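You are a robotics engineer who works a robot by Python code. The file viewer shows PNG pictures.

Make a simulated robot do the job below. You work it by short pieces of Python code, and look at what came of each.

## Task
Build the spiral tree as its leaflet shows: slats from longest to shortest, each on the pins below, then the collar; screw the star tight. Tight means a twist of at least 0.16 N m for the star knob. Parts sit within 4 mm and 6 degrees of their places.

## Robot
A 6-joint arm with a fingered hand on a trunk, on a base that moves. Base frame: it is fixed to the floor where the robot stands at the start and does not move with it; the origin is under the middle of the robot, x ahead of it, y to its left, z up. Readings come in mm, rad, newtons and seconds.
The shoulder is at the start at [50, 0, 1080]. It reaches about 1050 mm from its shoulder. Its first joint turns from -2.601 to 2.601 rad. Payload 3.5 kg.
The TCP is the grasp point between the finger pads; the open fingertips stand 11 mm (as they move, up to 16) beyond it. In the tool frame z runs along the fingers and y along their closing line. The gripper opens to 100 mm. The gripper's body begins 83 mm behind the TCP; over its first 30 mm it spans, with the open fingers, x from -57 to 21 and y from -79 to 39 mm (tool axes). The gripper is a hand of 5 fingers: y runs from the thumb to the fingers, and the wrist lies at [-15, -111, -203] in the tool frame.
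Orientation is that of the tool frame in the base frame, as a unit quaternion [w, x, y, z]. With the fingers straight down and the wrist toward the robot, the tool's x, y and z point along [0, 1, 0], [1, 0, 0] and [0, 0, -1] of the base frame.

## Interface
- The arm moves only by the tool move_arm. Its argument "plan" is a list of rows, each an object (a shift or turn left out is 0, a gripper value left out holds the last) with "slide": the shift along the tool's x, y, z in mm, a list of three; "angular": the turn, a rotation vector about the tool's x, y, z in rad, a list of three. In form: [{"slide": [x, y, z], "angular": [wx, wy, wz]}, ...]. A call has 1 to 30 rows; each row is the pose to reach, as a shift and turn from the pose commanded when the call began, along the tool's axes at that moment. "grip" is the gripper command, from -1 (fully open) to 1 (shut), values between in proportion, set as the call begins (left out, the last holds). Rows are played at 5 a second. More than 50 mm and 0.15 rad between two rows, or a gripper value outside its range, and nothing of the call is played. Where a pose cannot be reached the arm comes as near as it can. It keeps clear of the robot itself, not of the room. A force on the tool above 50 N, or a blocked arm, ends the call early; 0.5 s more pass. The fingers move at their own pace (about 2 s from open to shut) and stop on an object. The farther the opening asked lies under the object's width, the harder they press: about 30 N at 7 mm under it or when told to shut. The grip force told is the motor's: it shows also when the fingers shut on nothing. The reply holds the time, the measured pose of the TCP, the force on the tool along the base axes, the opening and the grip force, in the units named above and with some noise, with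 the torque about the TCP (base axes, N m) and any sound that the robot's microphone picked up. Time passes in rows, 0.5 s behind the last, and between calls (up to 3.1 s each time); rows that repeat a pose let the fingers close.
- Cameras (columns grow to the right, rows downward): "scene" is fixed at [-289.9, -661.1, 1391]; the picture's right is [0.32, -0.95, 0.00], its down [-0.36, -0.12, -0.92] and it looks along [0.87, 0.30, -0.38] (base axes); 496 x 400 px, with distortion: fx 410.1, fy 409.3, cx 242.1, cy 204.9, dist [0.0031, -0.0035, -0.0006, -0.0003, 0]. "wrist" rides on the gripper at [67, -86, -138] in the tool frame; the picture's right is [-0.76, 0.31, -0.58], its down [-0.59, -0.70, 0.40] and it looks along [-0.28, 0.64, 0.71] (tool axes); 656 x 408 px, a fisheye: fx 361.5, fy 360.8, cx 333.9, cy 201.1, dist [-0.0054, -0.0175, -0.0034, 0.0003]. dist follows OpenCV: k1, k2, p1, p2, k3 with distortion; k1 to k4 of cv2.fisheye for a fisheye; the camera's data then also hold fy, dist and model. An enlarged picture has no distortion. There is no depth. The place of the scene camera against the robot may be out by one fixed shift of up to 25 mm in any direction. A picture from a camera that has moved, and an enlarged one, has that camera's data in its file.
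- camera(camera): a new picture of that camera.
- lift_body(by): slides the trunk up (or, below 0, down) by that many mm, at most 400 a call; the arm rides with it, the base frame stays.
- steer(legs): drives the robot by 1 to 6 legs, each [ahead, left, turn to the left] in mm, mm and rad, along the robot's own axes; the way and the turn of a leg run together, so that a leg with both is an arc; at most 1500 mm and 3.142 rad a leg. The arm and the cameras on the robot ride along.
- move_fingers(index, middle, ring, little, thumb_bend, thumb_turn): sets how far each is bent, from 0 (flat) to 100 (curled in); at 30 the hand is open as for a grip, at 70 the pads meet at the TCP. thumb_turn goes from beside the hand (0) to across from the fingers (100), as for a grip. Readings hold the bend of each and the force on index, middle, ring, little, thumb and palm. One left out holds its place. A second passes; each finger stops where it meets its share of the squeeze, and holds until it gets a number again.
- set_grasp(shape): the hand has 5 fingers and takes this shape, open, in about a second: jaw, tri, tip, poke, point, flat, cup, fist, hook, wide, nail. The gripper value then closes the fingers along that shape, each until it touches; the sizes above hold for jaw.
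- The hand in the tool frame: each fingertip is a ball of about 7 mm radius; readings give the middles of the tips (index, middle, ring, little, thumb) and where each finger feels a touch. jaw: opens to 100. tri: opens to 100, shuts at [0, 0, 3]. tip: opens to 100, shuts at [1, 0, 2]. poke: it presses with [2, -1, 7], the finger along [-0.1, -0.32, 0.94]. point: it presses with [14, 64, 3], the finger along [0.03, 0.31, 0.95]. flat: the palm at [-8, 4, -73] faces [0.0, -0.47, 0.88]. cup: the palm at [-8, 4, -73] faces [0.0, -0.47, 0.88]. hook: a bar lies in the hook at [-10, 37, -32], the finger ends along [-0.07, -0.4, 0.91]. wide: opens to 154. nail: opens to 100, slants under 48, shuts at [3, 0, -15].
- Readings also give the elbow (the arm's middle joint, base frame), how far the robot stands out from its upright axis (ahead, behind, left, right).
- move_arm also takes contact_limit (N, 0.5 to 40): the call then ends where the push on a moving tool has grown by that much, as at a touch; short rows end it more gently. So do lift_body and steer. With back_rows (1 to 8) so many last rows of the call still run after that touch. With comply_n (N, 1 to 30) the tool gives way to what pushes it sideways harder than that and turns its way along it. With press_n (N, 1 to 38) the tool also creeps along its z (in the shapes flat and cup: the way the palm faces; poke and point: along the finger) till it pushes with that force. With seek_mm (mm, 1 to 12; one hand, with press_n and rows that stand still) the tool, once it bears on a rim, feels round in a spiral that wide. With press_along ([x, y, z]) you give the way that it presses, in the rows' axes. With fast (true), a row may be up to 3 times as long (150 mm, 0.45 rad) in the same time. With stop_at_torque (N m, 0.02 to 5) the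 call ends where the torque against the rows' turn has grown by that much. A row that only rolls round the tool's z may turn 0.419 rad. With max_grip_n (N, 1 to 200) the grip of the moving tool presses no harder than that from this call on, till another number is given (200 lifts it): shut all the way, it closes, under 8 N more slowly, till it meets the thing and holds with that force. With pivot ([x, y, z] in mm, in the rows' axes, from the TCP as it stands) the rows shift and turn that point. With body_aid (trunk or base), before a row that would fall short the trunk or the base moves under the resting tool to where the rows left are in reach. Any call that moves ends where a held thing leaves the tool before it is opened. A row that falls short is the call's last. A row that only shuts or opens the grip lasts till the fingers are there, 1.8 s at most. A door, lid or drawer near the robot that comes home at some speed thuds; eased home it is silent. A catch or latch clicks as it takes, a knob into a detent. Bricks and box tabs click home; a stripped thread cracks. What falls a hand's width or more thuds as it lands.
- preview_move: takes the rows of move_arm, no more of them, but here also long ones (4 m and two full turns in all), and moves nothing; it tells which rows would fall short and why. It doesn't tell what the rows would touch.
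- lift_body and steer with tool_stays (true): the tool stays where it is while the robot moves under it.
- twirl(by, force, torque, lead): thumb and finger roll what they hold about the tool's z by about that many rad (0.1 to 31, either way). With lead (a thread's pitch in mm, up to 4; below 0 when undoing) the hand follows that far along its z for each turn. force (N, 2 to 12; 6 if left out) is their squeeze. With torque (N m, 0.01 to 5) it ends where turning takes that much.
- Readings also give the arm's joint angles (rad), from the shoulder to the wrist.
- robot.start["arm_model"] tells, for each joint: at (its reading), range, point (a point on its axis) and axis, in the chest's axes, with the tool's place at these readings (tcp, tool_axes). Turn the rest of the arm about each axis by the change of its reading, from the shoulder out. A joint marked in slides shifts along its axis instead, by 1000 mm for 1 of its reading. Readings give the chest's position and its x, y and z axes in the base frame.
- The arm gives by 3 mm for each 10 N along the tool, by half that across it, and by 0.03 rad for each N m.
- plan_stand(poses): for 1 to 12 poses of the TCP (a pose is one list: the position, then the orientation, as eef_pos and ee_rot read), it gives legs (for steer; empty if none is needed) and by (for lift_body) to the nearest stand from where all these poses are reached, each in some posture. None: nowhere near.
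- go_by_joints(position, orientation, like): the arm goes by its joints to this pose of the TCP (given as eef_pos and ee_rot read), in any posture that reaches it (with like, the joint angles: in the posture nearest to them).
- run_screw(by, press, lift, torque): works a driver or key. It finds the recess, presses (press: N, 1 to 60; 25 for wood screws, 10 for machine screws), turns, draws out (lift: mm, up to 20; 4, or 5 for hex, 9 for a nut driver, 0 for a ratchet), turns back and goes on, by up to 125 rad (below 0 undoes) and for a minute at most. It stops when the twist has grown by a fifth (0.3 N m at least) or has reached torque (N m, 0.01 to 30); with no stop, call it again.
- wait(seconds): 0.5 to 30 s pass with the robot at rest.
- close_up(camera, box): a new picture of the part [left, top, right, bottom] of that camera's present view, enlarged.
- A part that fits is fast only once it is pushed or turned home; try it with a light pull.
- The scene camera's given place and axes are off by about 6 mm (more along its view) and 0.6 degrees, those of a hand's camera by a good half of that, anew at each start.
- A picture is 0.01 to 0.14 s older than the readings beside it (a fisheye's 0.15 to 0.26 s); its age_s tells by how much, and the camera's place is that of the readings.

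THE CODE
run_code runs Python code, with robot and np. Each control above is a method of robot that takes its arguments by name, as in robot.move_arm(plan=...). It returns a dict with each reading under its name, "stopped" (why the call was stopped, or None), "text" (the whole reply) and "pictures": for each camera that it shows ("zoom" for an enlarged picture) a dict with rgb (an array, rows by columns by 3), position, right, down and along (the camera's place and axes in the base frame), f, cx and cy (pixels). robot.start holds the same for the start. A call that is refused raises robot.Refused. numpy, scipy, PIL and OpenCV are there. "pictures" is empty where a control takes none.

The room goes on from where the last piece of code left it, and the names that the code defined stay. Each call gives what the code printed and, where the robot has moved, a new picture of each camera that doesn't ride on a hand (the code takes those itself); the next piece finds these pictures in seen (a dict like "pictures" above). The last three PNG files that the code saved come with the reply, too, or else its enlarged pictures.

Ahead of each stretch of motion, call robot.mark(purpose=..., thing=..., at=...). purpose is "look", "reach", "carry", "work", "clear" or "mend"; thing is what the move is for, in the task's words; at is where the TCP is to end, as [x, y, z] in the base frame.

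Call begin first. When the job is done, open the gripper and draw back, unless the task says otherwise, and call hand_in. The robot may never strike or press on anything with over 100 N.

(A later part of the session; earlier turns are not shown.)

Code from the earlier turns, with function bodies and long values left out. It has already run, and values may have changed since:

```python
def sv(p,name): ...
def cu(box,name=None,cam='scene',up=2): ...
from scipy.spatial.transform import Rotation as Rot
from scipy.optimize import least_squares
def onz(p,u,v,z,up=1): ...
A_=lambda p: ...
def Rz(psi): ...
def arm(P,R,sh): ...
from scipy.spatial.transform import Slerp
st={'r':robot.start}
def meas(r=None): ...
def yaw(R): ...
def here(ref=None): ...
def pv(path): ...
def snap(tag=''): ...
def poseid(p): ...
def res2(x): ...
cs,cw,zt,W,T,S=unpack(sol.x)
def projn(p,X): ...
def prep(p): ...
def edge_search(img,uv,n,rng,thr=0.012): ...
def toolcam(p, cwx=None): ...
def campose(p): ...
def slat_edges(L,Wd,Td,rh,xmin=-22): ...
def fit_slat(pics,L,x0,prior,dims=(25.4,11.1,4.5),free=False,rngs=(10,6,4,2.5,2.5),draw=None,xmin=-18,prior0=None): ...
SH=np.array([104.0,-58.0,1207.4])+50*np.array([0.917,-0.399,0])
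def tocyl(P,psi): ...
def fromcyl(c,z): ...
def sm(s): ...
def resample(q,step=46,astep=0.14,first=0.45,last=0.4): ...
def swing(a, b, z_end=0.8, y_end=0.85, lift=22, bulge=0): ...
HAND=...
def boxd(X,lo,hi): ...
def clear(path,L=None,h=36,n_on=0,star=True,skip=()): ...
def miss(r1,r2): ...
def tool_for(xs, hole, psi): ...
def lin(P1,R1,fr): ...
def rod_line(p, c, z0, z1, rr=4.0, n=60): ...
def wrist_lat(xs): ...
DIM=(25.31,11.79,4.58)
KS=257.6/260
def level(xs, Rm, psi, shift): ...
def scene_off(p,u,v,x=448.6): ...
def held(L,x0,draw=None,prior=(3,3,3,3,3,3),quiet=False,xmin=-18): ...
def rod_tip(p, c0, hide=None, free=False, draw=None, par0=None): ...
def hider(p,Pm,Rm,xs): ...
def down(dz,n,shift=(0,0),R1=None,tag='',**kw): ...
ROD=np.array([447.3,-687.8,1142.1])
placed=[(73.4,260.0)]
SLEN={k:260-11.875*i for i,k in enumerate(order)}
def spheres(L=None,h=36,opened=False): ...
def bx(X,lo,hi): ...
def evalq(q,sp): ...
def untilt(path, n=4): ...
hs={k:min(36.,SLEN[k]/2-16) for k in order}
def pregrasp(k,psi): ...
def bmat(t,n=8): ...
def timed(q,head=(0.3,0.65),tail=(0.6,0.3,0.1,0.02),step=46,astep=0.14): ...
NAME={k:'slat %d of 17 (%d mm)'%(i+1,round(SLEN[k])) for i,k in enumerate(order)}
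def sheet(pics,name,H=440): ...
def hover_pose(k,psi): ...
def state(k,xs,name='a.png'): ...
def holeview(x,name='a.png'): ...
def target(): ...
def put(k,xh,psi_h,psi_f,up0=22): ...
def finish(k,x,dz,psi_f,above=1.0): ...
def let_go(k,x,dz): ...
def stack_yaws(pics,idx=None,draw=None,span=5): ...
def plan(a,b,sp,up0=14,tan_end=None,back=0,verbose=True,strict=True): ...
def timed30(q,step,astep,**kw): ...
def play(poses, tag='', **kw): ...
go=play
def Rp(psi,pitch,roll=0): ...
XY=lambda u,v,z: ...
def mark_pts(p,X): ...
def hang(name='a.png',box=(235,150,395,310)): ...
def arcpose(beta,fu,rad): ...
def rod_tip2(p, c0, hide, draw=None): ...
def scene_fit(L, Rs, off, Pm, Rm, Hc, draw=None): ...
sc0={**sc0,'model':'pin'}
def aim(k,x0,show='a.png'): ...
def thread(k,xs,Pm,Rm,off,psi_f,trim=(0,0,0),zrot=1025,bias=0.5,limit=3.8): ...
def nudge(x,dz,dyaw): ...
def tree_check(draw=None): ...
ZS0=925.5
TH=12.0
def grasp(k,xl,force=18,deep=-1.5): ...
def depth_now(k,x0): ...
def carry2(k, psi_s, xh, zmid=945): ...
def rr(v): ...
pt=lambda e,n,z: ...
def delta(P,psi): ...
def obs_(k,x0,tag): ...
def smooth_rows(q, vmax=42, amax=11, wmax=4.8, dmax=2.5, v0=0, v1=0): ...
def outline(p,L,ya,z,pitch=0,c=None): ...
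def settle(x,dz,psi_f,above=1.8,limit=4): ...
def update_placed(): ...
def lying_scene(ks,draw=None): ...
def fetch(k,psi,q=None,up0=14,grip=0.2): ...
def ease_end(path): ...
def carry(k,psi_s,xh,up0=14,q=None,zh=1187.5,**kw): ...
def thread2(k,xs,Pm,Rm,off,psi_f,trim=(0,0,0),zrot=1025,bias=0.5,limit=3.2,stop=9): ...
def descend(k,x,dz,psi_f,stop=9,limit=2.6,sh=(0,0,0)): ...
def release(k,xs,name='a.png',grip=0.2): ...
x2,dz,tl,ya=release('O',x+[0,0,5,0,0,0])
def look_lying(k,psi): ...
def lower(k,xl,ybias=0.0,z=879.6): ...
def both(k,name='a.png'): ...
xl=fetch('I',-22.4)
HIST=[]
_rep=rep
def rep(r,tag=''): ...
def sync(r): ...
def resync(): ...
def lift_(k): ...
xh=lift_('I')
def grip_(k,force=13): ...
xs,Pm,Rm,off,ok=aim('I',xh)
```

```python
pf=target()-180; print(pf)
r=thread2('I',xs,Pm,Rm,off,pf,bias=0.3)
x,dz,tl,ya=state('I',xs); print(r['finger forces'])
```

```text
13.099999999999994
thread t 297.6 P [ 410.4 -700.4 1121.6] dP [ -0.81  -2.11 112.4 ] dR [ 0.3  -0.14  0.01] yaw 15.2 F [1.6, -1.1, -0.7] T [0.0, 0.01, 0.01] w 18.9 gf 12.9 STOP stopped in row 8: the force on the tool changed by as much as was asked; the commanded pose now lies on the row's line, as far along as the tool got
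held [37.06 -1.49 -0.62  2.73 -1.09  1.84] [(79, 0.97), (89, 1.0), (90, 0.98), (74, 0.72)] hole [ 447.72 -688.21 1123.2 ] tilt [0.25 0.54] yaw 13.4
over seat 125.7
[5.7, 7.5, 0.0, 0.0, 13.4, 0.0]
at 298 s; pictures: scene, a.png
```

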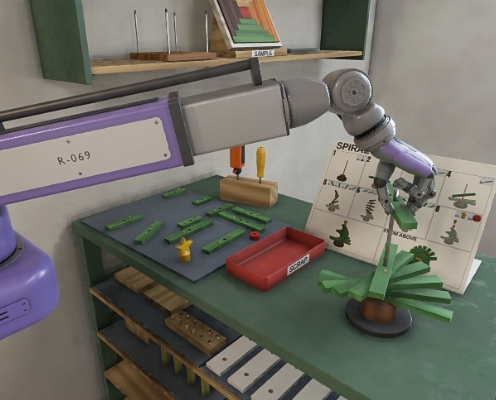

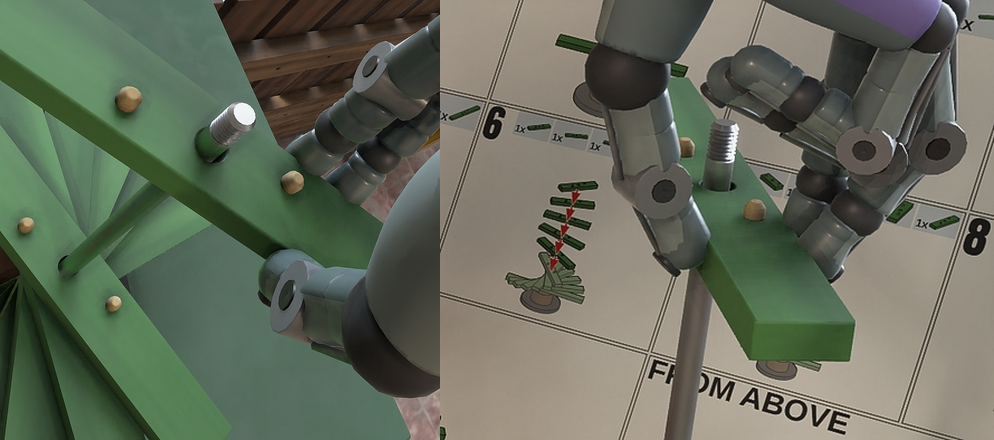

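```python
r=descend('I',x,dz,pf,stop=9,sh=(1.0,-0.6,0),limit=4.5)
x,dz,tl,ya=state('I',x); print(r['finger forces'])
def top_yaw(k,ya,dz):
    # the held slat's turn from the fixed camera, with the stack's
    global ZS0
    placed.append((ya,SLEN[k])); z=ZS0
    try:
        p=A_(cu([310,180,460,345])); ZS0=z+dz; y=stack_yaws([p],idx=[len(placed)-1],span=4)[0][-1]
    finally: ZS0=z; placed.pop()
    print('scene yaw %.1f wrist %.1f'%(y,ya)); return y
ys=top_yaw('I',ya,dz)
```

```text
descend t 303.1 P [ 413.1 -700.5 1004.5] dP [ 1.72  0.28 -0.77] dR [-0.37 -0.1   0.29] yaw 15.2 F [-0.8, 0.7, -0.8] T [0.03, 0.02, 0.01] w 17.0 gf 12.7 
held [36.05 -2.8  -0.26  2.3  -2.21  1.86] [(85, 0.93), (91, 1.0), (89, 0.99), (8, 0.62), (54, 0.61)] hole [ 447.92 -688.67 1005.47] tilt [-0.6  -0.96] yaw 13.3
over seat 7.9
[6.6, 6.2, 0.0, 0.0, 13.6, 0.0]
scene yaw 13.7 wrist 13.3
at 303 s; pictures: scene, a.png
```

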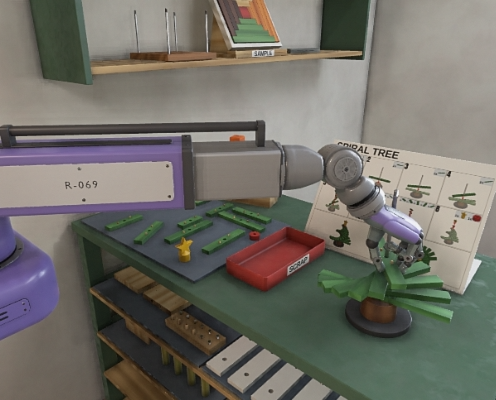

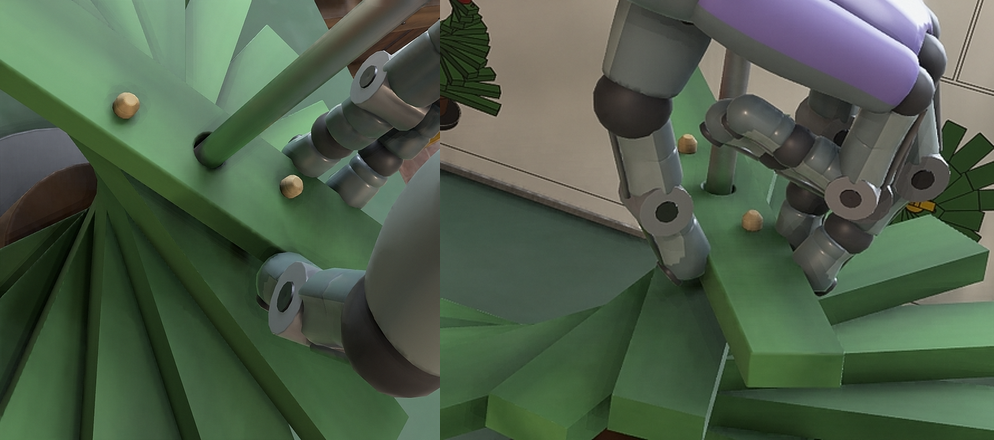

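```python
def seat_(k,x,dz,dyaw,above=1.8):
    r=st['r']; room=r['eef_pos'][2]-11.8-(ZS0+TH*(len(placed)-1)); D=min(dz-above,room+0.3)
    piv=st['R'].apply(x[:3]); P0=st['P'].copy(); R0=st['R']; rows=[]
    for fz,f in [(0.2,1),(0.55,1),(0.85,1),(1,1)]:
        Dr=Rot.from_euler('z',dyaw*f,degrees=True); rows.append((P0+piv-Dr.apply(piv)+[0,0,-D*fz],Dr*R0))
    r=go(rows,'seat %.1f'%D,contact_limit=4); x,dz,tl,ya=state(k,x); print(r['finger forces'],r.get('touch'))
    return x,dz,tl,ya
def drop_(k,x,dz):
    x,dz,tl,ya=release(k,x+[0,0,max(dz,0),0,0,0])
    if abs(dz)>2.2 or np.abs(tl).max()>1.8: raise Exception('not seated')
    placed.append((ya,SLEN[k])); print('SEATED',k); update_placed()
x,dz,tl,ya=seat_('I',x,dz,-0.4)
if dz<3.6 and st['r']['ft_force'][2]<2 and not st['r']['stopped']: drop_('I',x,dz)
```

```text
seat 6.1 t 304.2 P [ 413.2 -699.9  998.8] dP [ 1.9   0.64 -0.35] dR [-0.37 -0.11  0.35] yaw 14.9 F [0.4, 1.0, 0.4] T [0.06, 0.0, 0.03] w 17.0 gf 12.9 
held [35.58 -2.24  0.89  1.97 -3.01  2.23] [(87, 0.95), (91, 1.0), (90, 1.0), (14, 0.79), (58, 0.5)] hole [ 447.64 -689.92  999.88] tilt [-0.99 -1.91] yaw 12.5
over seat 1.7
[6.6, 6.3, 0.0, 0.0, 13.6, 0.0] [[9.1, 8.6, 5.0], [-7.8, 9.1, 3.5], None, None, [0.2, -17.2, 2.9]]
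open t 306.0 P [ 413.1 -699.8  998.5] dP [ 1.8   0.74 -0.65] dR [-0.37 -0.11  0.35] yaw 14.9 F [0.7, 0.5, -0.7] T [0.0, -0.06, 0.0] w 37.8 gf 0.0 
held [34.87 -2.45  1.46  4.81 -1.05  1.77] [(86, 0.97), (86, 1.0), (91, 1.0), (14, 1.0), (52, 0.63)] hole [ 447.51 -688.26  997.86] tilt [1.94 0.05] yaw 13.1
over seat 0.2
Traceback (most recent call last):
  File "code137", line 13, in <module>
    if dz<3.6 and st['r']['ft_force'][2]<2 and not st['r']['stopped']: drop_('I',x,dz)
                                                                       ~~~~~^^^^^^^^^^
  File "code137", line 10, in drop_
    if abs(dz)>2.2 or np.abs(tl).max()>1.8: raise Exception('not seated')
                                            ^^^^^^^^^^^^^^^^^^^^^^^^^^^^^
Exception: not seated
at 306 s; pictures: scene, a.png
```

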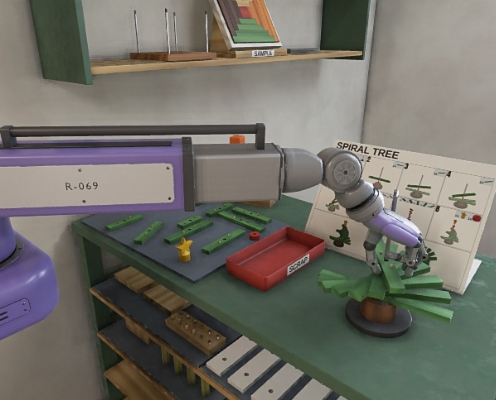

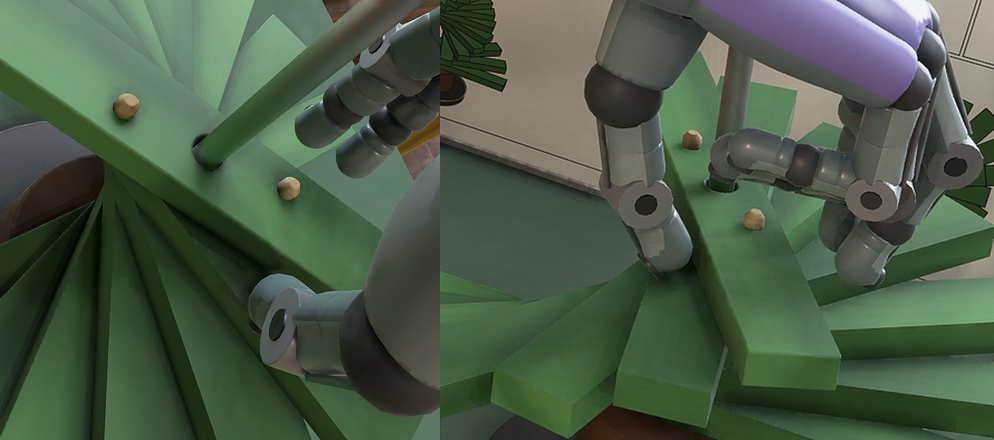

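```python
placed.append((13.1,SLEN['I'])); update_placed(); tree_check(draw='b.png')
def drop_(k,x,dz):
    x,dz,tl,ya=release(k,x+[0,0,max(dz,0),0,0,0])
    if abs(dz)>2.2 or abs(tl[1])>1.8 or abs(tl[0])>3: raise Exception('not seated')
    placed.append((ya,SLEN[k])); print('SEATED',k); update_placed()
q=plan(here(),pregrasp('P',65.4),spheres(),up0=14,back=3,tan_end=[0,0,1,0]); print(q[::50].round(0))
```

```text
stack dev [ 0.7  1.9  0.8 -0.3  0.3 -0.4 -0.2]
stack dev [ 0.7  1.9  0.8 -0.3  0.3 -0.4 -0.2]
plan cost 893 len 827 {'rod': 17, 'tray': 30, 'mat': 6, 'tree': 5, 'in': 30}  
[[ 411. -701.  999.   15.]
 [ 402. -692. 1033.   15.]
 [ 394. -657. 1049.   18.]
 [ 406. -624. 1047.   22.]
 [ 435. -592. 1035.   26.]
 [ 468. -561. 1023.   30.]
 [ 488. -544. 1016.   33.]
 [ 493. -540. 1014.   33.]
 [ 528. -510. 1002.   38.]
 [ 637. -416.  963.   51.]
 [ 749. -320.  917.   64.]]
at 306 s; pictures: b.png
```

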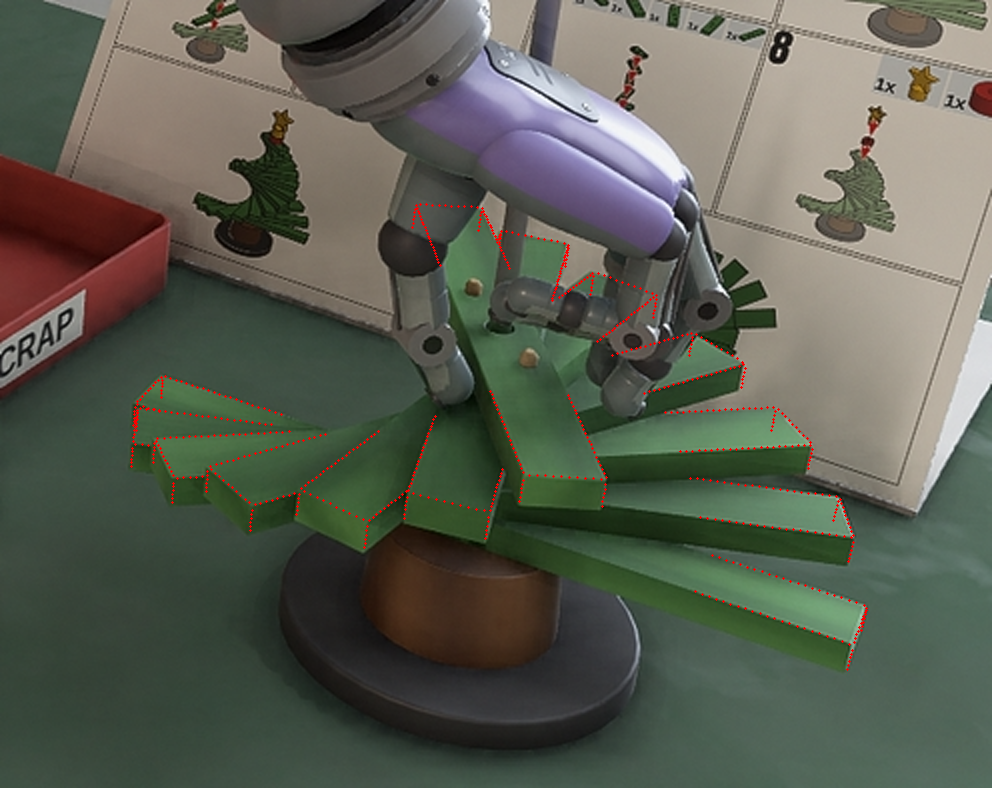

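```python
def lower(k,xl,ybias=0.0,z=879.8):
    R1=st['R']*Rot.from_euler('z',xl[5],degrees=True); P1=st['P']+st['R'].apply(xl[:3])-R1.apply([hs[k]+0.3,ybias,0])
    zm=(st['r']['eef_pos'][2]+campose(snap())[0][2])/2; P1[2]=st['P'][2]-(zm-z)
    P0=st['P'].copy(); sl=Slerp([0,1],Rot.concatenate([st['R'],R1]))
    rows=[(np.r_[P0[:2]+(P1-P0)[:2]*fh,P0[2]+(P1-P0)[2]*fz],sl(fh)) for fh,fz in [(0.8,0.22),(1,0.52),(1,0.78),(1,0.93),(1,1)]]
    r=play(rows,'down'); print(r['finger forces'],r.get('touch'))
    if r['stopped'] or r['ft_force'][2]>12 or (r['ft_force'][2]>2 and r['eef_pos'][2]>884): raise Exception('down')
    return r
xl=fetch('P',65.4,q=q)
r=lower('P',xl); r=grip_('P'); xh=lift_('P'); both('P')
```

```text
reach 20 t 310.9 P [ 760.8 -311.8  907.2] dP [-0.12 -2.47  1.2 ] dR [ 0.32 -0.07 -0.4 ] yaw 65.0 F [-1.1, 0.5, -0.4] T [-0.02, 0.02, -0.03] w 37.8 gf 0.0 
lying [32.88 -1.26 24.83 -0.42 -0.19 -0.48] vs [36.31 -1.28 26.07] [(96, 1.0), (87, 1.0), (86, 1.0), (13, 1.0), (92, 0.79)]
down t 312.2 P [ 756.8 -312.1  881.6] dP [-1.83 -0.06  3.33] dR [ 0.25  0.03 -0.37] yaw 65.5 F [-0.1, 0.9, 6.5] T [0.0, 0.04, 0.06] w 38.4 gf 0.1 
[0.0, 2.7, 0.0, 0.1, 4.2, 0.0] [None, [-12.3, 29.6, 11.0], None, None, [4.2, -29.9, 12.5]]
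grip t 314.2 P [ 756.3 -311.7  881.6] dP [-2.33  0.34  2.34] dR [ 0.45  0.15 -0.37] yaw 65.5 F [-0.4, 0.8, 3.0] T [0.03, 0.03, 0.01] w 19.6 gf 13.0 
[6.7, 7.0, 0.1, 0.0, 15.4, 0.1] [[8.4, 9.5, 3.9], [-9.9, 8.6, 4.5], None, None, [0.6, -17.9, 3.9]]
lift t 315.2 P [ 759.7 -313.3  889.2] dP [ 1.07 -1.26  0.94] dR [ 0.16 -0.03 -0.47] yaw 65.4 F [0.1, -0.2, -0.1] T [-0.02, 0.0, -0.01] w 19.1 gf 13.0 
[6.7, 6.5, 0.0, 0.0, 13.0, 0.0] [[8.1, 8.7, 4.1], [-8.9, 8.9, 3.6], None, None, [0.2, -16.3, 2.7]]
held [37.51 -3.02  0.04 -1.41 -1.65  1.09] [(87, 1.0), (82, 1.0), (86, 1.0), (14, 0.93), (94, 0.87)] hole [ 772.44 -277.23  889.32] tilt [-1.27 -1.38] yaw 64.5
at 315 s; pictures: scene, a.png
```

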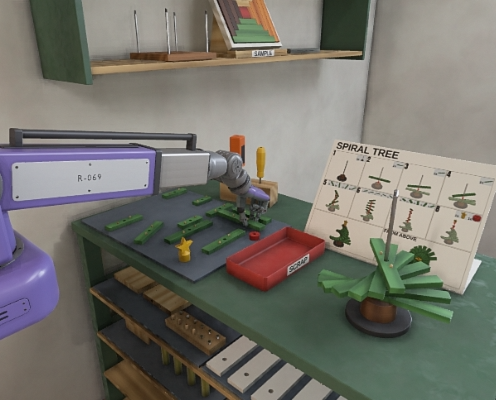

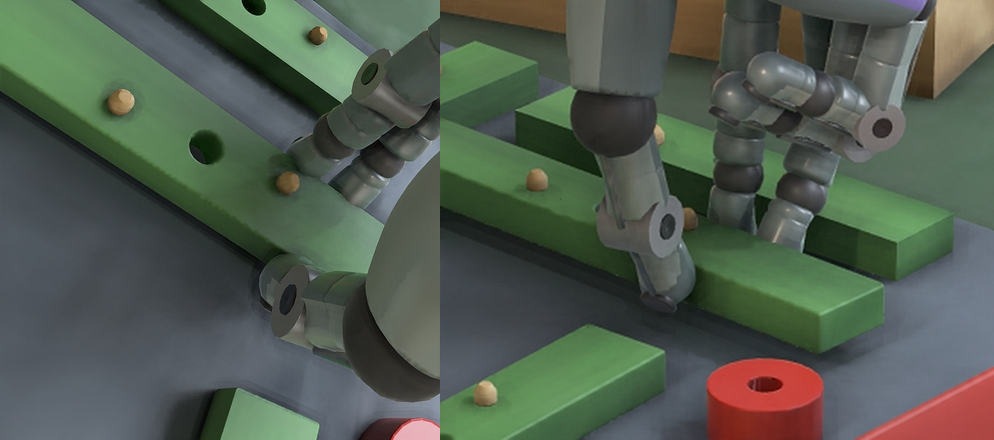

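```python
def carry(k,psi_s,xh,up0=14,q=None,zh=1187.5,dmax=3.5,wmax=4.8):
    psi_h=psi_s+xh[5]*0.8; resync()
    a=here(); b=[*(np.r_[ROD[:2],0]-Rz(psi_h).apply([xh[0],xh[1],0]))[:2],zh,psi_h]
    if q is None: q=plan(a,b,spheres(SLEN[k],hs[k]+0.5),up0=up0)
    for f in np.arange(0,1.01,0.1):
        path=ease_end(smooth_rows(q,vmax=42+7*f,amax=11+3*f,wmax=wmax+(8.2-wmax)*f,dmax=dmax+(7-dmax)*f))
        if len(path)<=30: break
    path=untilt(path); robot.mark(purpose='carry',thing=NAME[k],at=[b[0],b[1],ZS0+TH*len(placed)])
    r=go(path,'carry %d f %.1f'%(len(path),f)); print(r['finger forces'],r.get('touch'))
    if r['stopped']: raise Exception(r['stopped'])
    return r
r=carry('P',33.1,xh)
xs,Pm,Rm,off,ok=aim('P',xh); print(ok)
```

```text
plan cost 822 len 816 {'rod': 20, 'tray': 25, 'mat': 3, 'pitch': 44}  
carry 21 f 0.0 t 320.4 P [ 419.5 -710.8 1188.3] dP [1.62 0.47 0.8 ] dR [-0.14  0.08  0.47] yaw 34.4 F [0.5, 0.1, -0.5] T [0.02, 0.01, 0.03] w 18.2 gf 12.9 
[6.4, 6.7, 0.0, 0.0, 13.1, 0.0] [[8.9, 9.2, 4.0], [-7.5, 9.4, 3.7], None, None, [-0.9, -16.8, 2.9]]
held [37.76 -4.26  0.48 -2.21 -2.04 -0.39] [(87, 0.98), (59, 1.0), (85, 0.99), (14, 1.0), (96, 0.79)] hole [ 450.05 -686.11 1188.51] tilt [-2.26 -2.05] yaw 34.7
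tip [ 448.61 -688.91] (np.float64(5.8), np.float64(1.2), np.float64(1.35), 0.75, 0.81) wrist off [ 1.44  2.8  46.06] scene shift [-0.03  0.16] (113, 305) left [-0.04  0.03] => off [ 1.44  2.81 46.2 ]
True
at 320 s; pictures: scene, a.png
```

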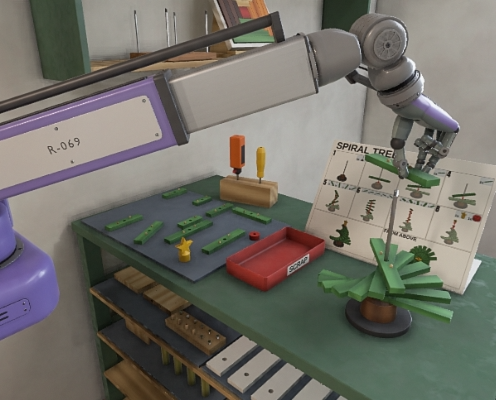

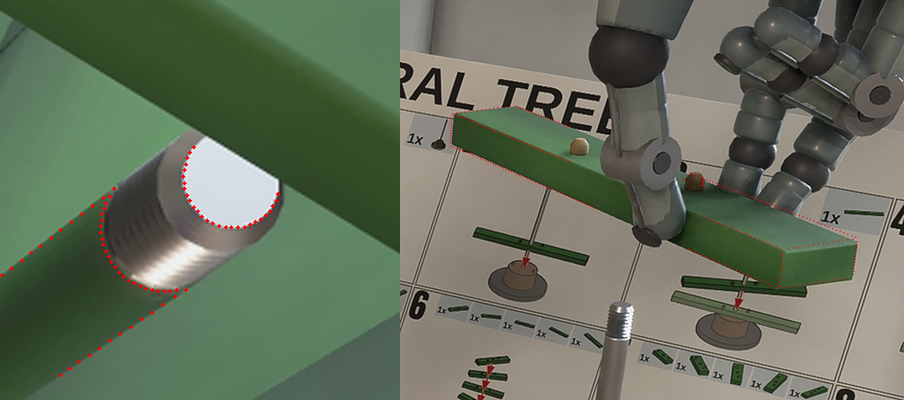

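```python
pf=target()-180; print(pf); xs[3]=-0.6
r=thread2('P',xs,Pm,Rm,off,pf,bias=0.0,limit=4)
x,dz,tl,ya=state('P',xs); print(r['finger forces'])
if dz<14: ys=top_yaw('P',ya,dz)
```

```text
33.099999999999994
thread t 324.2 P [ 417.2 -711.6 1124. ] dP [  1.46   1.63 107.7 ] dR [-0.05 -0.09  0.19] yaw 32.5 F [-0.2, 0.5, 0.0] T [-0.04, 0.02, 0.01] w 14.0 gf 13.1 STOP stopped in row 8: the force on the tool changed by as much as was asked; the commanded pose now lies on the row's line, as far along as the tool got
held [38.28 -4.97 -6.51  4.48  5.82 -0.98] [(38, 0.53), (33, 0.97), (30, 0.53), (3, 0.67), (48, 0.88)] hole [ 446.64 -688.34 1132.67] tilt [5.02 7.77] yaw 33.1
over seat 122.8
[8.7, 1.9, 0.1, 0.1, 9.3, 0.1]
at 324 s; pictures: scene, a.png
```

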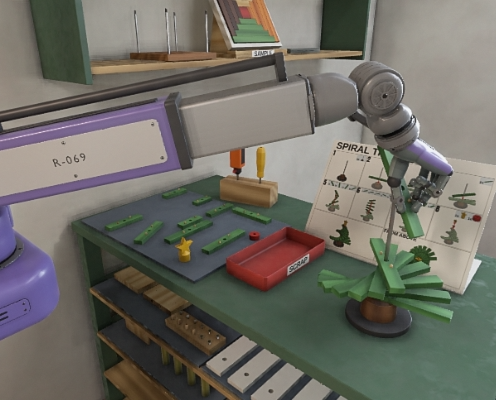

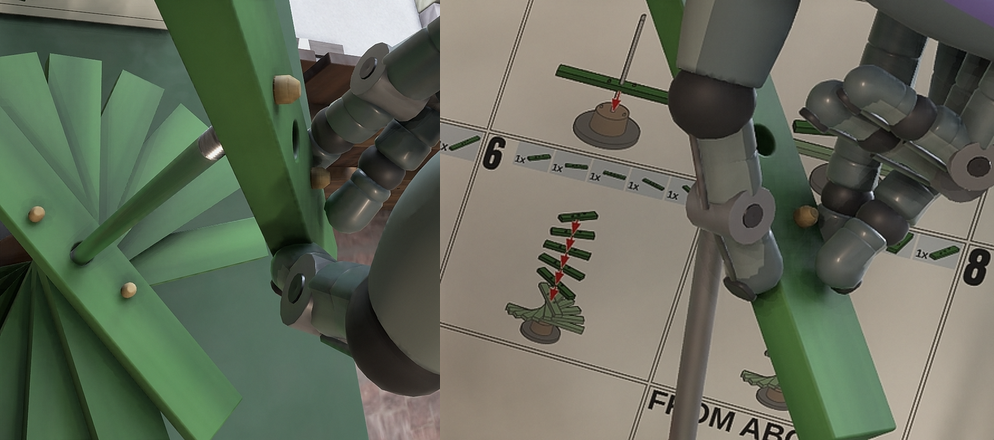

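```python
print(st['r']['text'])
pa=cu([365,140,445,245]); pb=cu([150,20,420,400],cam='wrist'); pc=snap()
sheet([pa],'a.png',H=800); sheet([pb],'b.png',H=800); sv(pc,'c.png'); print(pa['rgb'].shape,pb['rgb'].shape)
```

```text
clock: 324.2
eef_pos: [417.2, -711.6, 1124.0]
ee_rot: [-0.01, 0.96, 0.28, 0.016]
ft_force: [-0.2, 0.5, 0.0]
ft_torque: [-0.04, 0.02, 0.01]
width: 14.0
grip_force: 13.1
shape: tri
bend: [64.0, 72.0, 100.0, 100.0, 65.0, 100.0]
finger forces: [8.7, 1.9, 0.1, 0.1, 9.3, 0.1]
fingertips: [[8.9, 13.9, 4.7], [-9.4, 4.5, 0.5], [-23.5, -18.4, -55.0], [-31.7, -16.8, -62.2], [-2.6, -18.2, 3.3]]
touch: [[7.5, 10.8, 1.7], [-3.5, 3.6, 8.9], -, -, [-1.3, -14.2, 2.7]]
joint angles: [0.757, 1.761, 0.0, 0.157, 0.138, -1.14, -0.171]
elbow: [301.9, -540.6, 1309.2]
joints allow a turn about the tool's z of: [1.92, -0.873]
trunk travel left (down, up): [-703.0, 7.0]
robot x, y, heading: [50.7, -32.4, -0.412]
stands out: [649.0, 348.0, 315.0, 540.0]
chest position: [50.2, -37.5, 1208.6]
chest axes: [[0.9169, -0.399, -0.0005], [0.399, 0.9169, 0.0004], [0.0003, -0.0006, 1.0]]
stopped in row 8: the force on the tool changed by as much as was asked; the commanded pose now lies on the row's line, as far along as the tool got
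(394, 496, 3) (656, 656, 3)
at 324 s; pictures: a.png, b.png, c.png
```

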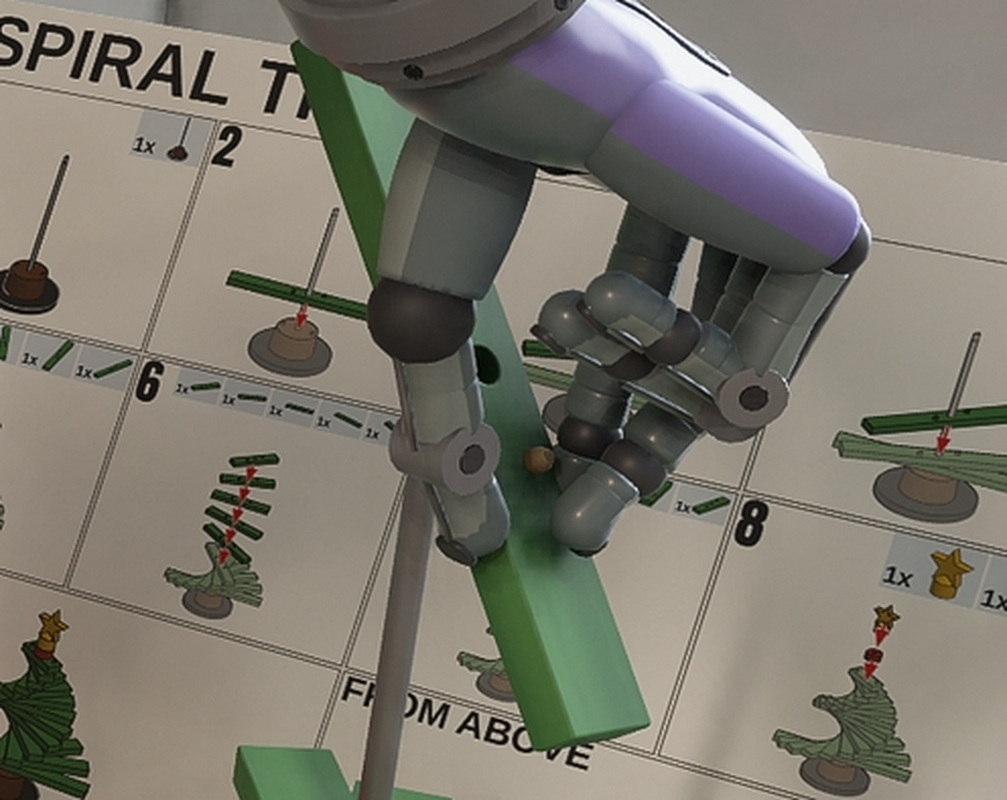

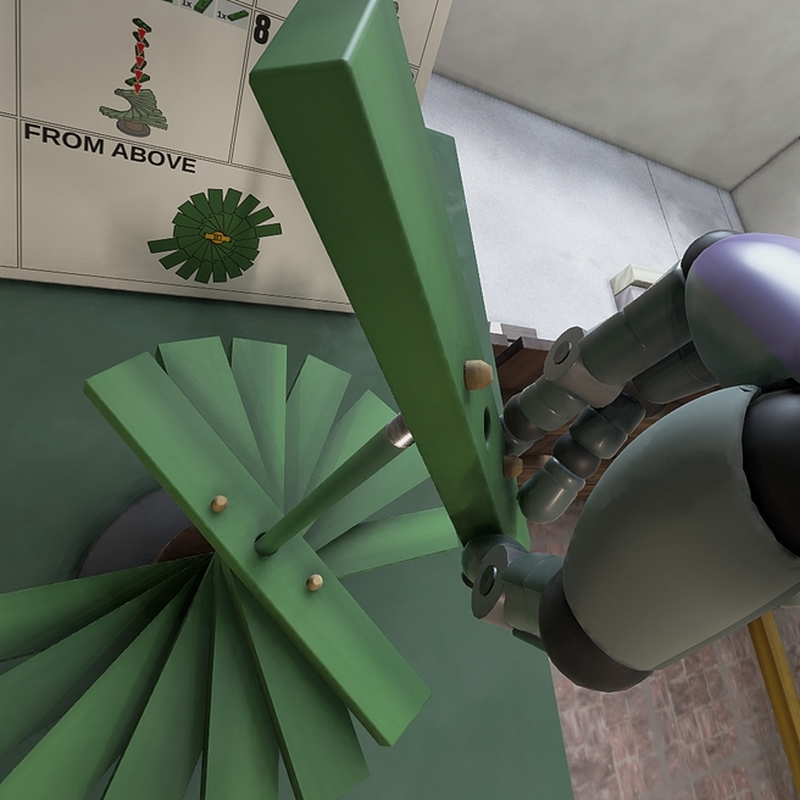

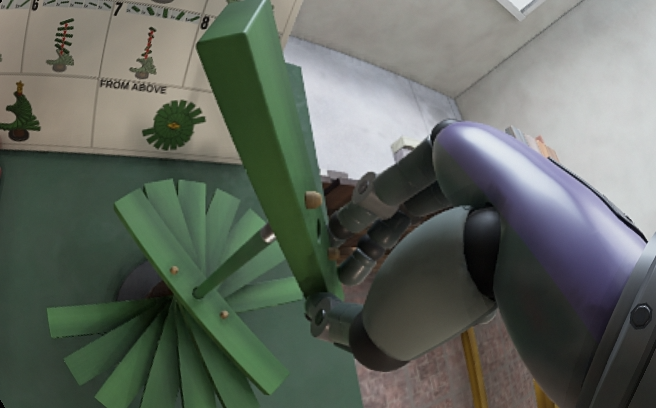

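```python
Pm,Rm=campose(pb); L=SLEN['P']; h=L/2-0.4; w=12.4
wa_=[([h,-w,0.4],(347,62)),([h,-w,11.5],(251,72)),([0,0,0],(489,428)),([24.6,-4.3,-3],(479,375)),([-24.6,4.3,-3],(513,466))]
sa_=[([-h,-w,0.4],(575,741)),([-h,-w,11.5],(537,751)),([-h,w,0.4],(650,725)),([h,-w,11.5],(291,45)),([-24.6,4.3,-3],(539,459))]
def f_(x):
    R=Rot.from_rotvec(x[3:6]); o=[]
    for X,u in wa_: o+=list(projn(toolcam(pb),x[:3]+R.apply(X))[0]-np.array(u)*656/800)
    for X,u in sa_: o+=list(projn(A_(pa),Pm+x[6:9]+Rm.apply(x[:3]+R.apply(X)))[0]-np.array(u)*394/800)
    return np.r_[o,x[6:9]/1.0]
so=least_squares(f_,[31,-4,-25,0,0.7,0,0,0,0]); xp=so.x; print(xp[:3],Rot.from_rotvec(xp[3:6]).as_euler('ZYX',degrees=True),xp[6:],so.fun.round(1))
Rh=Rot.from_rotvec(xp[3:6]); loc=lambda X: Rh.inv().apply(np.array(X)-xp[:3])
print('tips in slat frame',loc(st['r']['fingertips'])[[0,1,4]].round(1)); t=st['r']['touch']; print('touch',loc([t[0],t[1],t[4]]).round(1))
print('rod tip in slat frame',loc(Rm.inv().apply(np.array([448.3,-688.7,1142.1])-Pm)).round(1))
print('ends world',Pm+Rm.apply(xp[:3]+Rh.apply([[h,0,6],[-h,0,6]])))
```

```text
[ 24.89  -2.74 -24.5 ] [-7.   47.13  8.06] [0.35 3.57 0.59] [ 0.6 -0.   0.2 -1.  -2.7  0.6  0.6  0.6 -0.5  1.2  0.1 -1.5  0.4  0.5  1.4  0.  -1.9  1.5  1.5 -0.   0.3  3.6  0.6]
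tips in slat frame [[-33.6  15.4   4.6]
 [-42.1   1.8  -8.9]
 [-37.7 -18.5   2.9]]
touch [[-32.1  11.8   2.3]
 [-44.2   3.    1.1]
 [-36.7 -14.4   2.5]]
rod tip in slat frame [ 3.9  3.  16.6]
ends world [[ 483.81 -658.07 1212.86]
 [ 394.28 -730.67 1079.75]]
at 324 s; pictures: none, as the robot has not moved
```

```python
from scipy.interpolate import CubicSpline, PchipInterpolator
Pm,Rm=meas(); Hw=st['P']+st['R'].apply(xp[:3]); Rs0=st['R']*Rh
e0=(Rz(0).inv()*Rs0).as_euler('ZYX',degrees=True); print(Hw,e0)
def slatR(ya,pit,ro): return Rz(0)*Rot.from_euler('ZYX',[-ya,pit,ro],degrees=True)
ya0,pi0,ro0=-e0[0],e0[1],e0[2]
W=np.array([[*Hw,ya0,pi0,ro0],[*(Hw+[-2,1,14]),ya0,pi0,ro0],[428,-650,1168,ya0+1,pi0,ro0],[500,-545,1115,ya0+6,pi0-6,ro0*0.8],[630,-410,1030,ya0+15,pi0-20,ro0*0.5],[745,-298,945,63.5,12,ro0*0.1],[774,-279,908,65.4,7,0],[775.5,-277.5,892.5,65.4,7,0]])
s_=np.r_[0,np.cumsum(np.linalg.norm(np.diff(W[:,:3],axis=0),axis=1)**0.75)]; cs_=PchipInterpolator(s_,W)
def tp(w): R=slatR(*w[3:])*Rh.inv(); return (w[:3]-R.apply(xp[:3]),R)
dense=cs_(np.linspace(0,s_[-1],800)); dd=np.r_[0,np.cumsum(np.linalg.norm(np.diff(dense[:,:3],axis=0),axis=1))]
wt=np.r_[3,6,9,13,18,23,28,np.full(14,31.),28,24,20,16,12,9,6,4,2]; ss=np.cumsum(wt)/wt.sum()*dd[-1]; print(dd[-1],wt.sum())
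Ws=np.array([np.interp(ss,dd,dense[:,j]) for j in range(6)]).T; path=[tp(w) for w in Ws]
SL=np.array([[x_,y_,6] for x_ in np.linspace(-84,84,15) for y_ in (-7,7)])
for w,(P,R) in list(zip(Ws,path))[::2]:
    X=w[:3]+slatR(*w[3:]).apply(SL); rod=np.hypot(np.linalg.norm(X[:,:2]-ROD[:2],axis=1),np.maximum(0,X[:,2]-ROD[2])).min()-11
    Hs=P+R.apply(HAND[:,:3]); print(w.round(0),'rod %.0f low %.0f handlow %.0f'%(rod,X[:,2].min()-6,(Hs[:,2]-HAND[:,3]).min()),np.round(arm(P,R,SH)))
print(clear(path,n_on=7)); print(pv(path)['text'])
```

```text
[ 436.08 -696.61 1149.42] [-39.14  49.27   8.56]
657.0055173725566 655.0
[ 436. -697. 1152.   39.   49.    9.] rod 1 low 1078 handlow 1114 [638.  66.  11.]
[ 433. -692. 1165.   39.   49.    9.] rod 8 low 1091 handlow 1127 [635.  67.  12.]
[ 429. -662. 1168.   40.   49.    9.] rod 16 low 1094 handlow 1130 [608.  68.  13.]
[ 441. -615. 1158.   41.   48.    8.] rod 42 low 1085 handlow 1121 [569.  67.  13.]
[ 477. -572. 1132.   44.   45.    7.] rod 63 low 1061 handlow 1095 [542.  63.  11.]
[ 513. -529. 1106.   46.   42.    7.] rod 106 low 1039 handlow 1070 [523.  60.   8.]
[ 552. -487. 1081.   49.   38.    6.] rod 154 low 1018 handlow 1046 [513.  57.   6.]
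[ 592. -447. 1055.   51.   34.    5.] rod 204 low 997 handlow 1022 [514.  55.   3.]
[ 632. -408. 1028.   54.   29.    4.] rod 254 low 976 handlow 998 [524.  53.  -1.]
[ 672. -367. 1002.   57.   24.    3.] rod 305 low 957 handlow 974 [540.  53.  -4.]
[ 711. -328.  974.   61.   18.    2.] rod 356 low 937 handlow 949 [564.  54.  -8.]
[ 744. -299.  946.   63.   12.    1.] rod 397 low 917 handlow 923 [592.  55. -11.]
[ 766. -284.  923.   65.    8.    0.] rod 422 low 899 handlow 902 [617.  55. -14.]
[ 775. -278.  904.   65.    7.    0.] rod 431 low 882 handlow 884 [628.  55. -15.]
[ 775. -278.  895.   65.    7.    0.] rod 433 low 872 handlow 874 [632.  55. -16.]
{'rod': 6, 'shelf': 159, 'wall': 269, 'driver': 78, 'leaf': 82, 'tray': 43, 'star': 97, 'tree': 112}
every row is in reach
fingertips at the last pose, as now bent (base frame): [[776.0, -315.0, 883.0], [759.0, -320.0, 895.0], [742.0, -281.0, 940.0], [741.0, -282.0, 952.0], [743.0, -305.0, 884.0]]
at 324 s; pictures: scene
```

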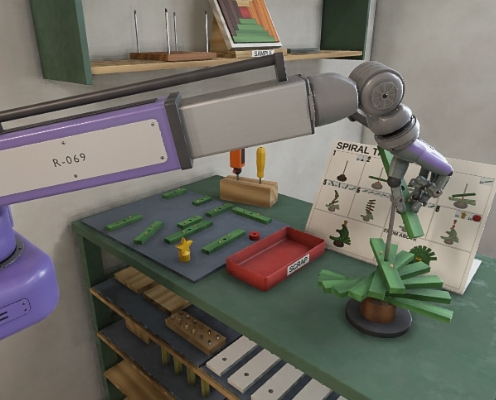

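```python
W[-1,2]=901.5; W[-2,2]=914; cs_=PchipInterpolator(s_,W); dense=cs_(np.linspace(0,s_[-1],800)); dd=np.r_[0,np.cumsum(np.linalg.norm(np.diff(dense[:,:3],axis=0),axis=1))]
ss=np.cumsum(wt)/wt.sum()*dd[-1]; Ws=np.array([np.interp(ss,dd,dense[:,j]) for j in range(6)]).T; path=[tp(w) for w in Ws]
robot.mark(purpose='mend',thing=NAME['P'],at=path[-1][0].tolist())
r=go(path,'back'); print(r['finger forces'],r.get('touch'))
pa=cu([195,175,285,250]); pb=cu([150,20,420,400],cam='wrist'); sheet([pa,pb],'a.png',H=600)
```

```text
back t 331.3 P [ 760.2 -311.7  898.7] dP [-0.27 -2.67 -0.14] dR [ 0.    0.11 -0.04] yaw 49.0 F [-0.5, -0.2, 0.0] T [-0.01, -0.01, 0.01] w 12.2 gf 13.1 
[10.2, 0.4, 0.0, 0.0, 10.1, 0.0] [[7.1, 9.5, 2.7], [-5.7, 1.5, 7.6], None, None, [-0.3, -14.1, 2.9]]
at 331 s; pictures: scene, a.png
```

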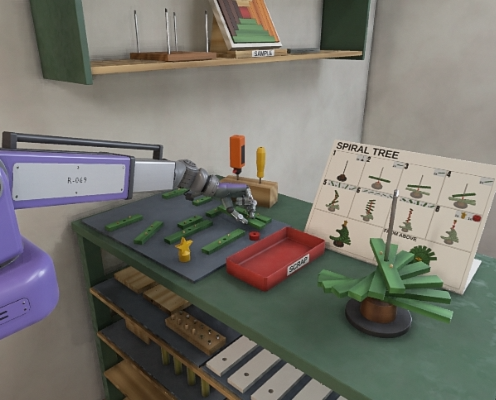

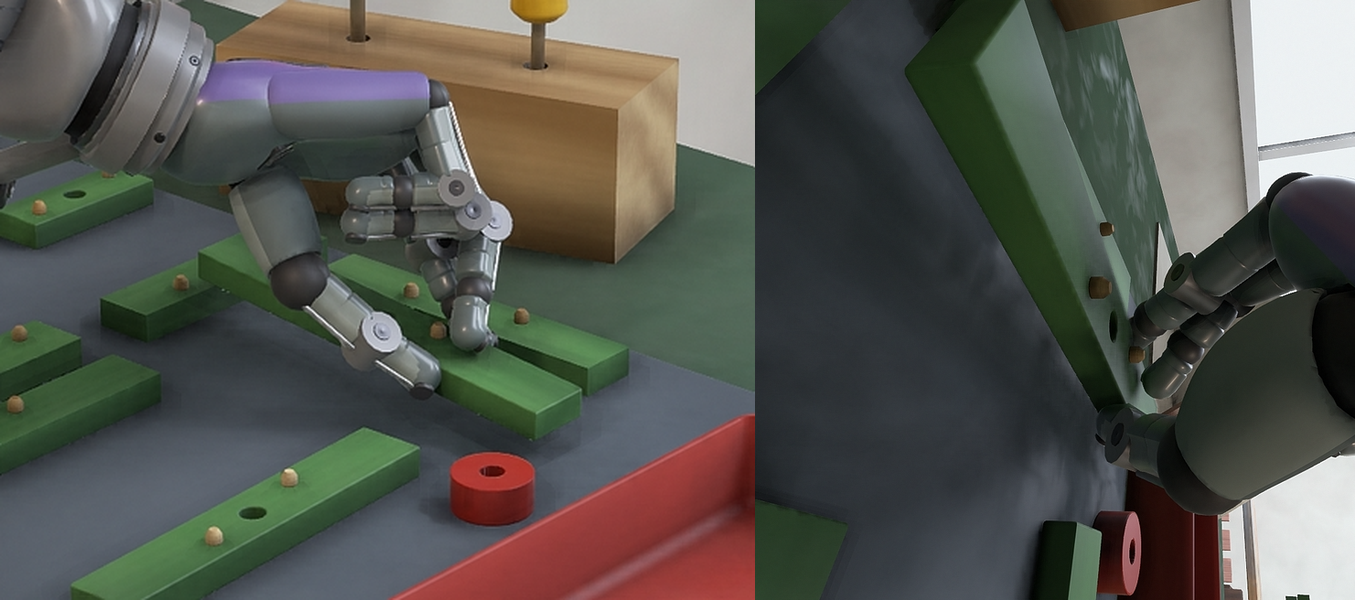

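```python
P0=st['P'].copy(); r=play([(P0-[0,0,z],st['R']) for z in (3.5,7,9.5,11)],'set',contact_limit=3); print(r['finger forces'])
r=play([(st['P'],st['R'])],'open',grip=0.2)
pa=cu([195,175,285,250]); pb=cu([150,20,420,400],cam='wrist'); sheet([pa,pb],'a.png',H=600)
```

```text
set t 332.6 P [ 760.1 -311.   886.5] dP [-0.37 -1.97 -1.34] dR [-0.05  0.21 -0.07] yaw 49.0 F [0.0, -0.1, -0.4] T [-0.01, 0.01, 0.0] w 12.2 gf 13.4 
[10.0, 0.9, 0.1, 0.0, 10.2, 0.0]
open t 334.4 P [ 760.  -309.7  887. ] dP [-0.47 -0.67 -0.84] dR [0.12 0.19 0.03] yaw 49.2 F [-0.8, 1.0, 0.3] T [0.02, 0.02, -0.01] w 37.9 gf 0.1
at 334 s; pictures: scene, a.png
```

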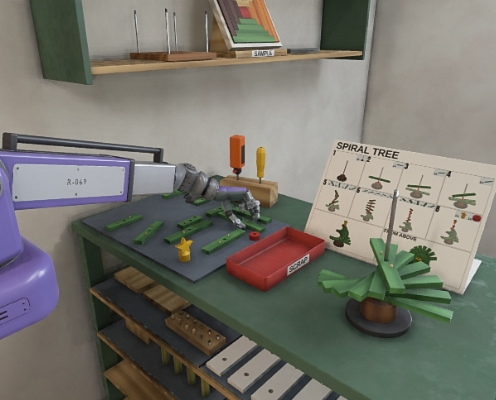

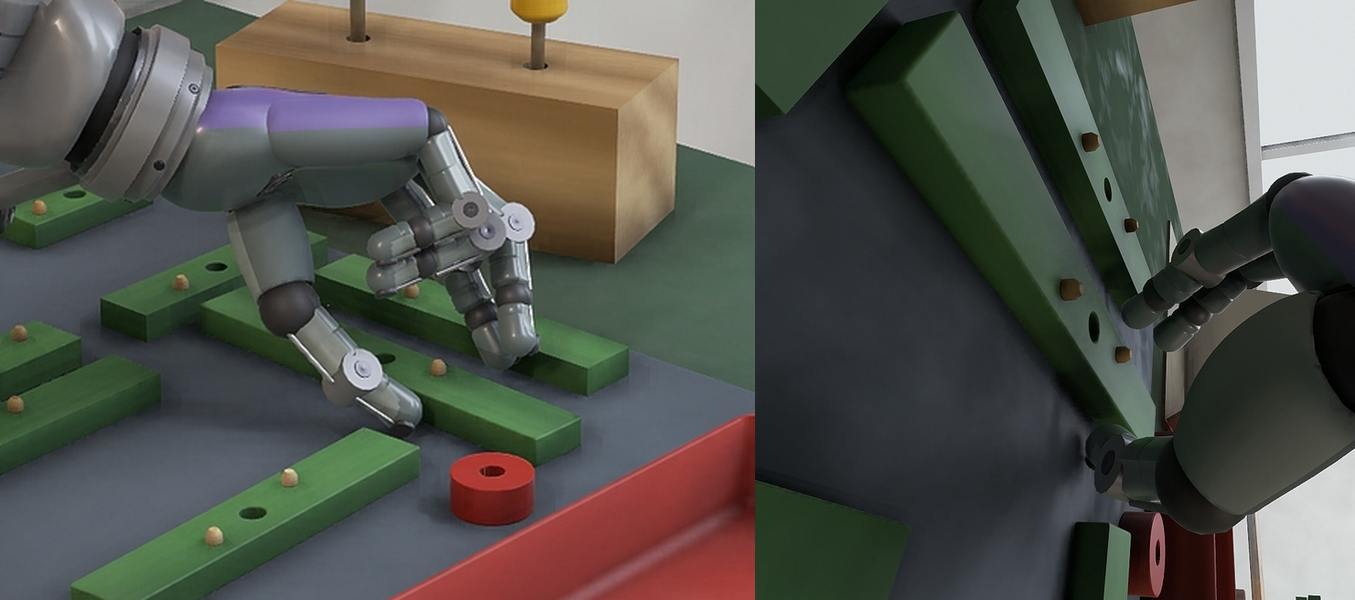

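```python
p=A_(pa); s=pa['rgb'].shape[0]/600
c1=onz(p,537*s,440*s,881.3); c2=onz(p,581*s,417*s,881.3); c3=onz(p,200*s,302*s,881.3); d=c3-c1; ya=np.arctan2(d[1],d[0]); H=(c1+c2)/2+np.r_[np.cos(ya),np.sin(ya),0]*88.2; print(H,np.degrees(ya),np.linalg.norm(d))
S['P']=np.array([H[0],H[1],ya,176.9]); hs['P']=34; psi=np.degrees(ya)
b=pregrasp('P',psi); P1=np.array(b[:3]); R1=Rz(psi); P0=st['P'].copy(); sl=Slerp([0,1],Rot.concatenate([st['R'],R1]))
rows=[(np.r_[(P0+(P1-P0)*f)[:2],P0[2]+(P1[2]-P0[2])*g],sl(f)) for f,g in [(0.03,0.3),(0.14,0.7),(0.31,1),(0.48,1),(0.65,1),(0.82,1),(0.94,1),(0.99,1),(1,1)]]
robot.mark(purpose='mend',thing=NAME['P'],at=[b[0],b[1],881])
r=play(rows,'upright'); xl,q_,pw=look_lying('P',psi)
assert len(q_)==5 and q_[4][1]>0.6 and abs(xl[1])<8
r=lower('P',xl,z=880.3); r=grip_('P',14); xh=lift_('P'); both('P')
```

```text
[ 776.53 -277.34  881.3 ] 64.71879816509477 178.6672459675849
upright t 336.6 P [ 761.7 -310.6  905.1] dP [-0.31 -2.51 -0.9 ] dR [-0.28  0.23 -0.14] yaw 64.6 F [-0.3, 0.0, -0.4] T [0.02, -0.01, 0.0] w 37.7 gf 0.0 
lying [34.18 -1.76 23.   -0.45  0.56 -0.47] vs [36.02 -1.15 23.87] [(96, 1.0), (87, 1.0), (86, 1.0), (13, 1.0), (93, 0.81)]
down t 337.7 P [ 758.6 -309.1  882.2] dP [-2.03 -1.54  0.91] dR [-0.44  0.26 -0.1 ] yaw 65.1 F [-0.3, -0.4, 2.2] T [0.05, 0.06, 0.03] w 38.0 gf 0.1 
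[0.0, 0.0, 0.1, 0.1, 2.7, 0.0] [None, None, None, None, [4.3, -31.4, 12.7]]
grip t 339.3 P [ 758.3 -308.8  881.8] dP [-2.33 -1.24  0.51] dR [-0.12  0.19 -0.1 ] yaw 65.1 F [-1.4, 0.5, 2.1] T [0.0, 0.04, 0.07] w 20.7 gf 13.9 
[6.6, 6.2, 0.1, 0.0, 14.7, 0.0] [[9.4, 10.7, 4.2], [-9.4, 10.1, 3.8], None, None, [0.5, -17.1, 3.6]]
lift t 340.2 P [ 762.5 -310.5  887.7] dP [ 1.87 -2.94 -2.59] dR [-0.16  0.03 -0.  ] yaw 65.2 F [0.5, 0.0, -0.3] T [-0.04, -0.01, 0.0] w 20.7 gf 14.1 
[6.8, 6.4, 0.0, 0.0, 13.1, 0.0] [[7.8, 10.4, 4.1], [-8.1, 10.1, 4.2], None, None, [0.1, -15.8, 2.7]]
held [34.46 -2.24 -0.97 -1.01 -0.24  0.56] [(87, 1.0), (74, 1.0), (88, 1.0), (14, 1.0), (91, 0.87)] hole [ 773.91 -276.46  890.58] tilt [-1.19 -0.32] yaw 64.5
at 340 s; pictures: scene, a.png
```

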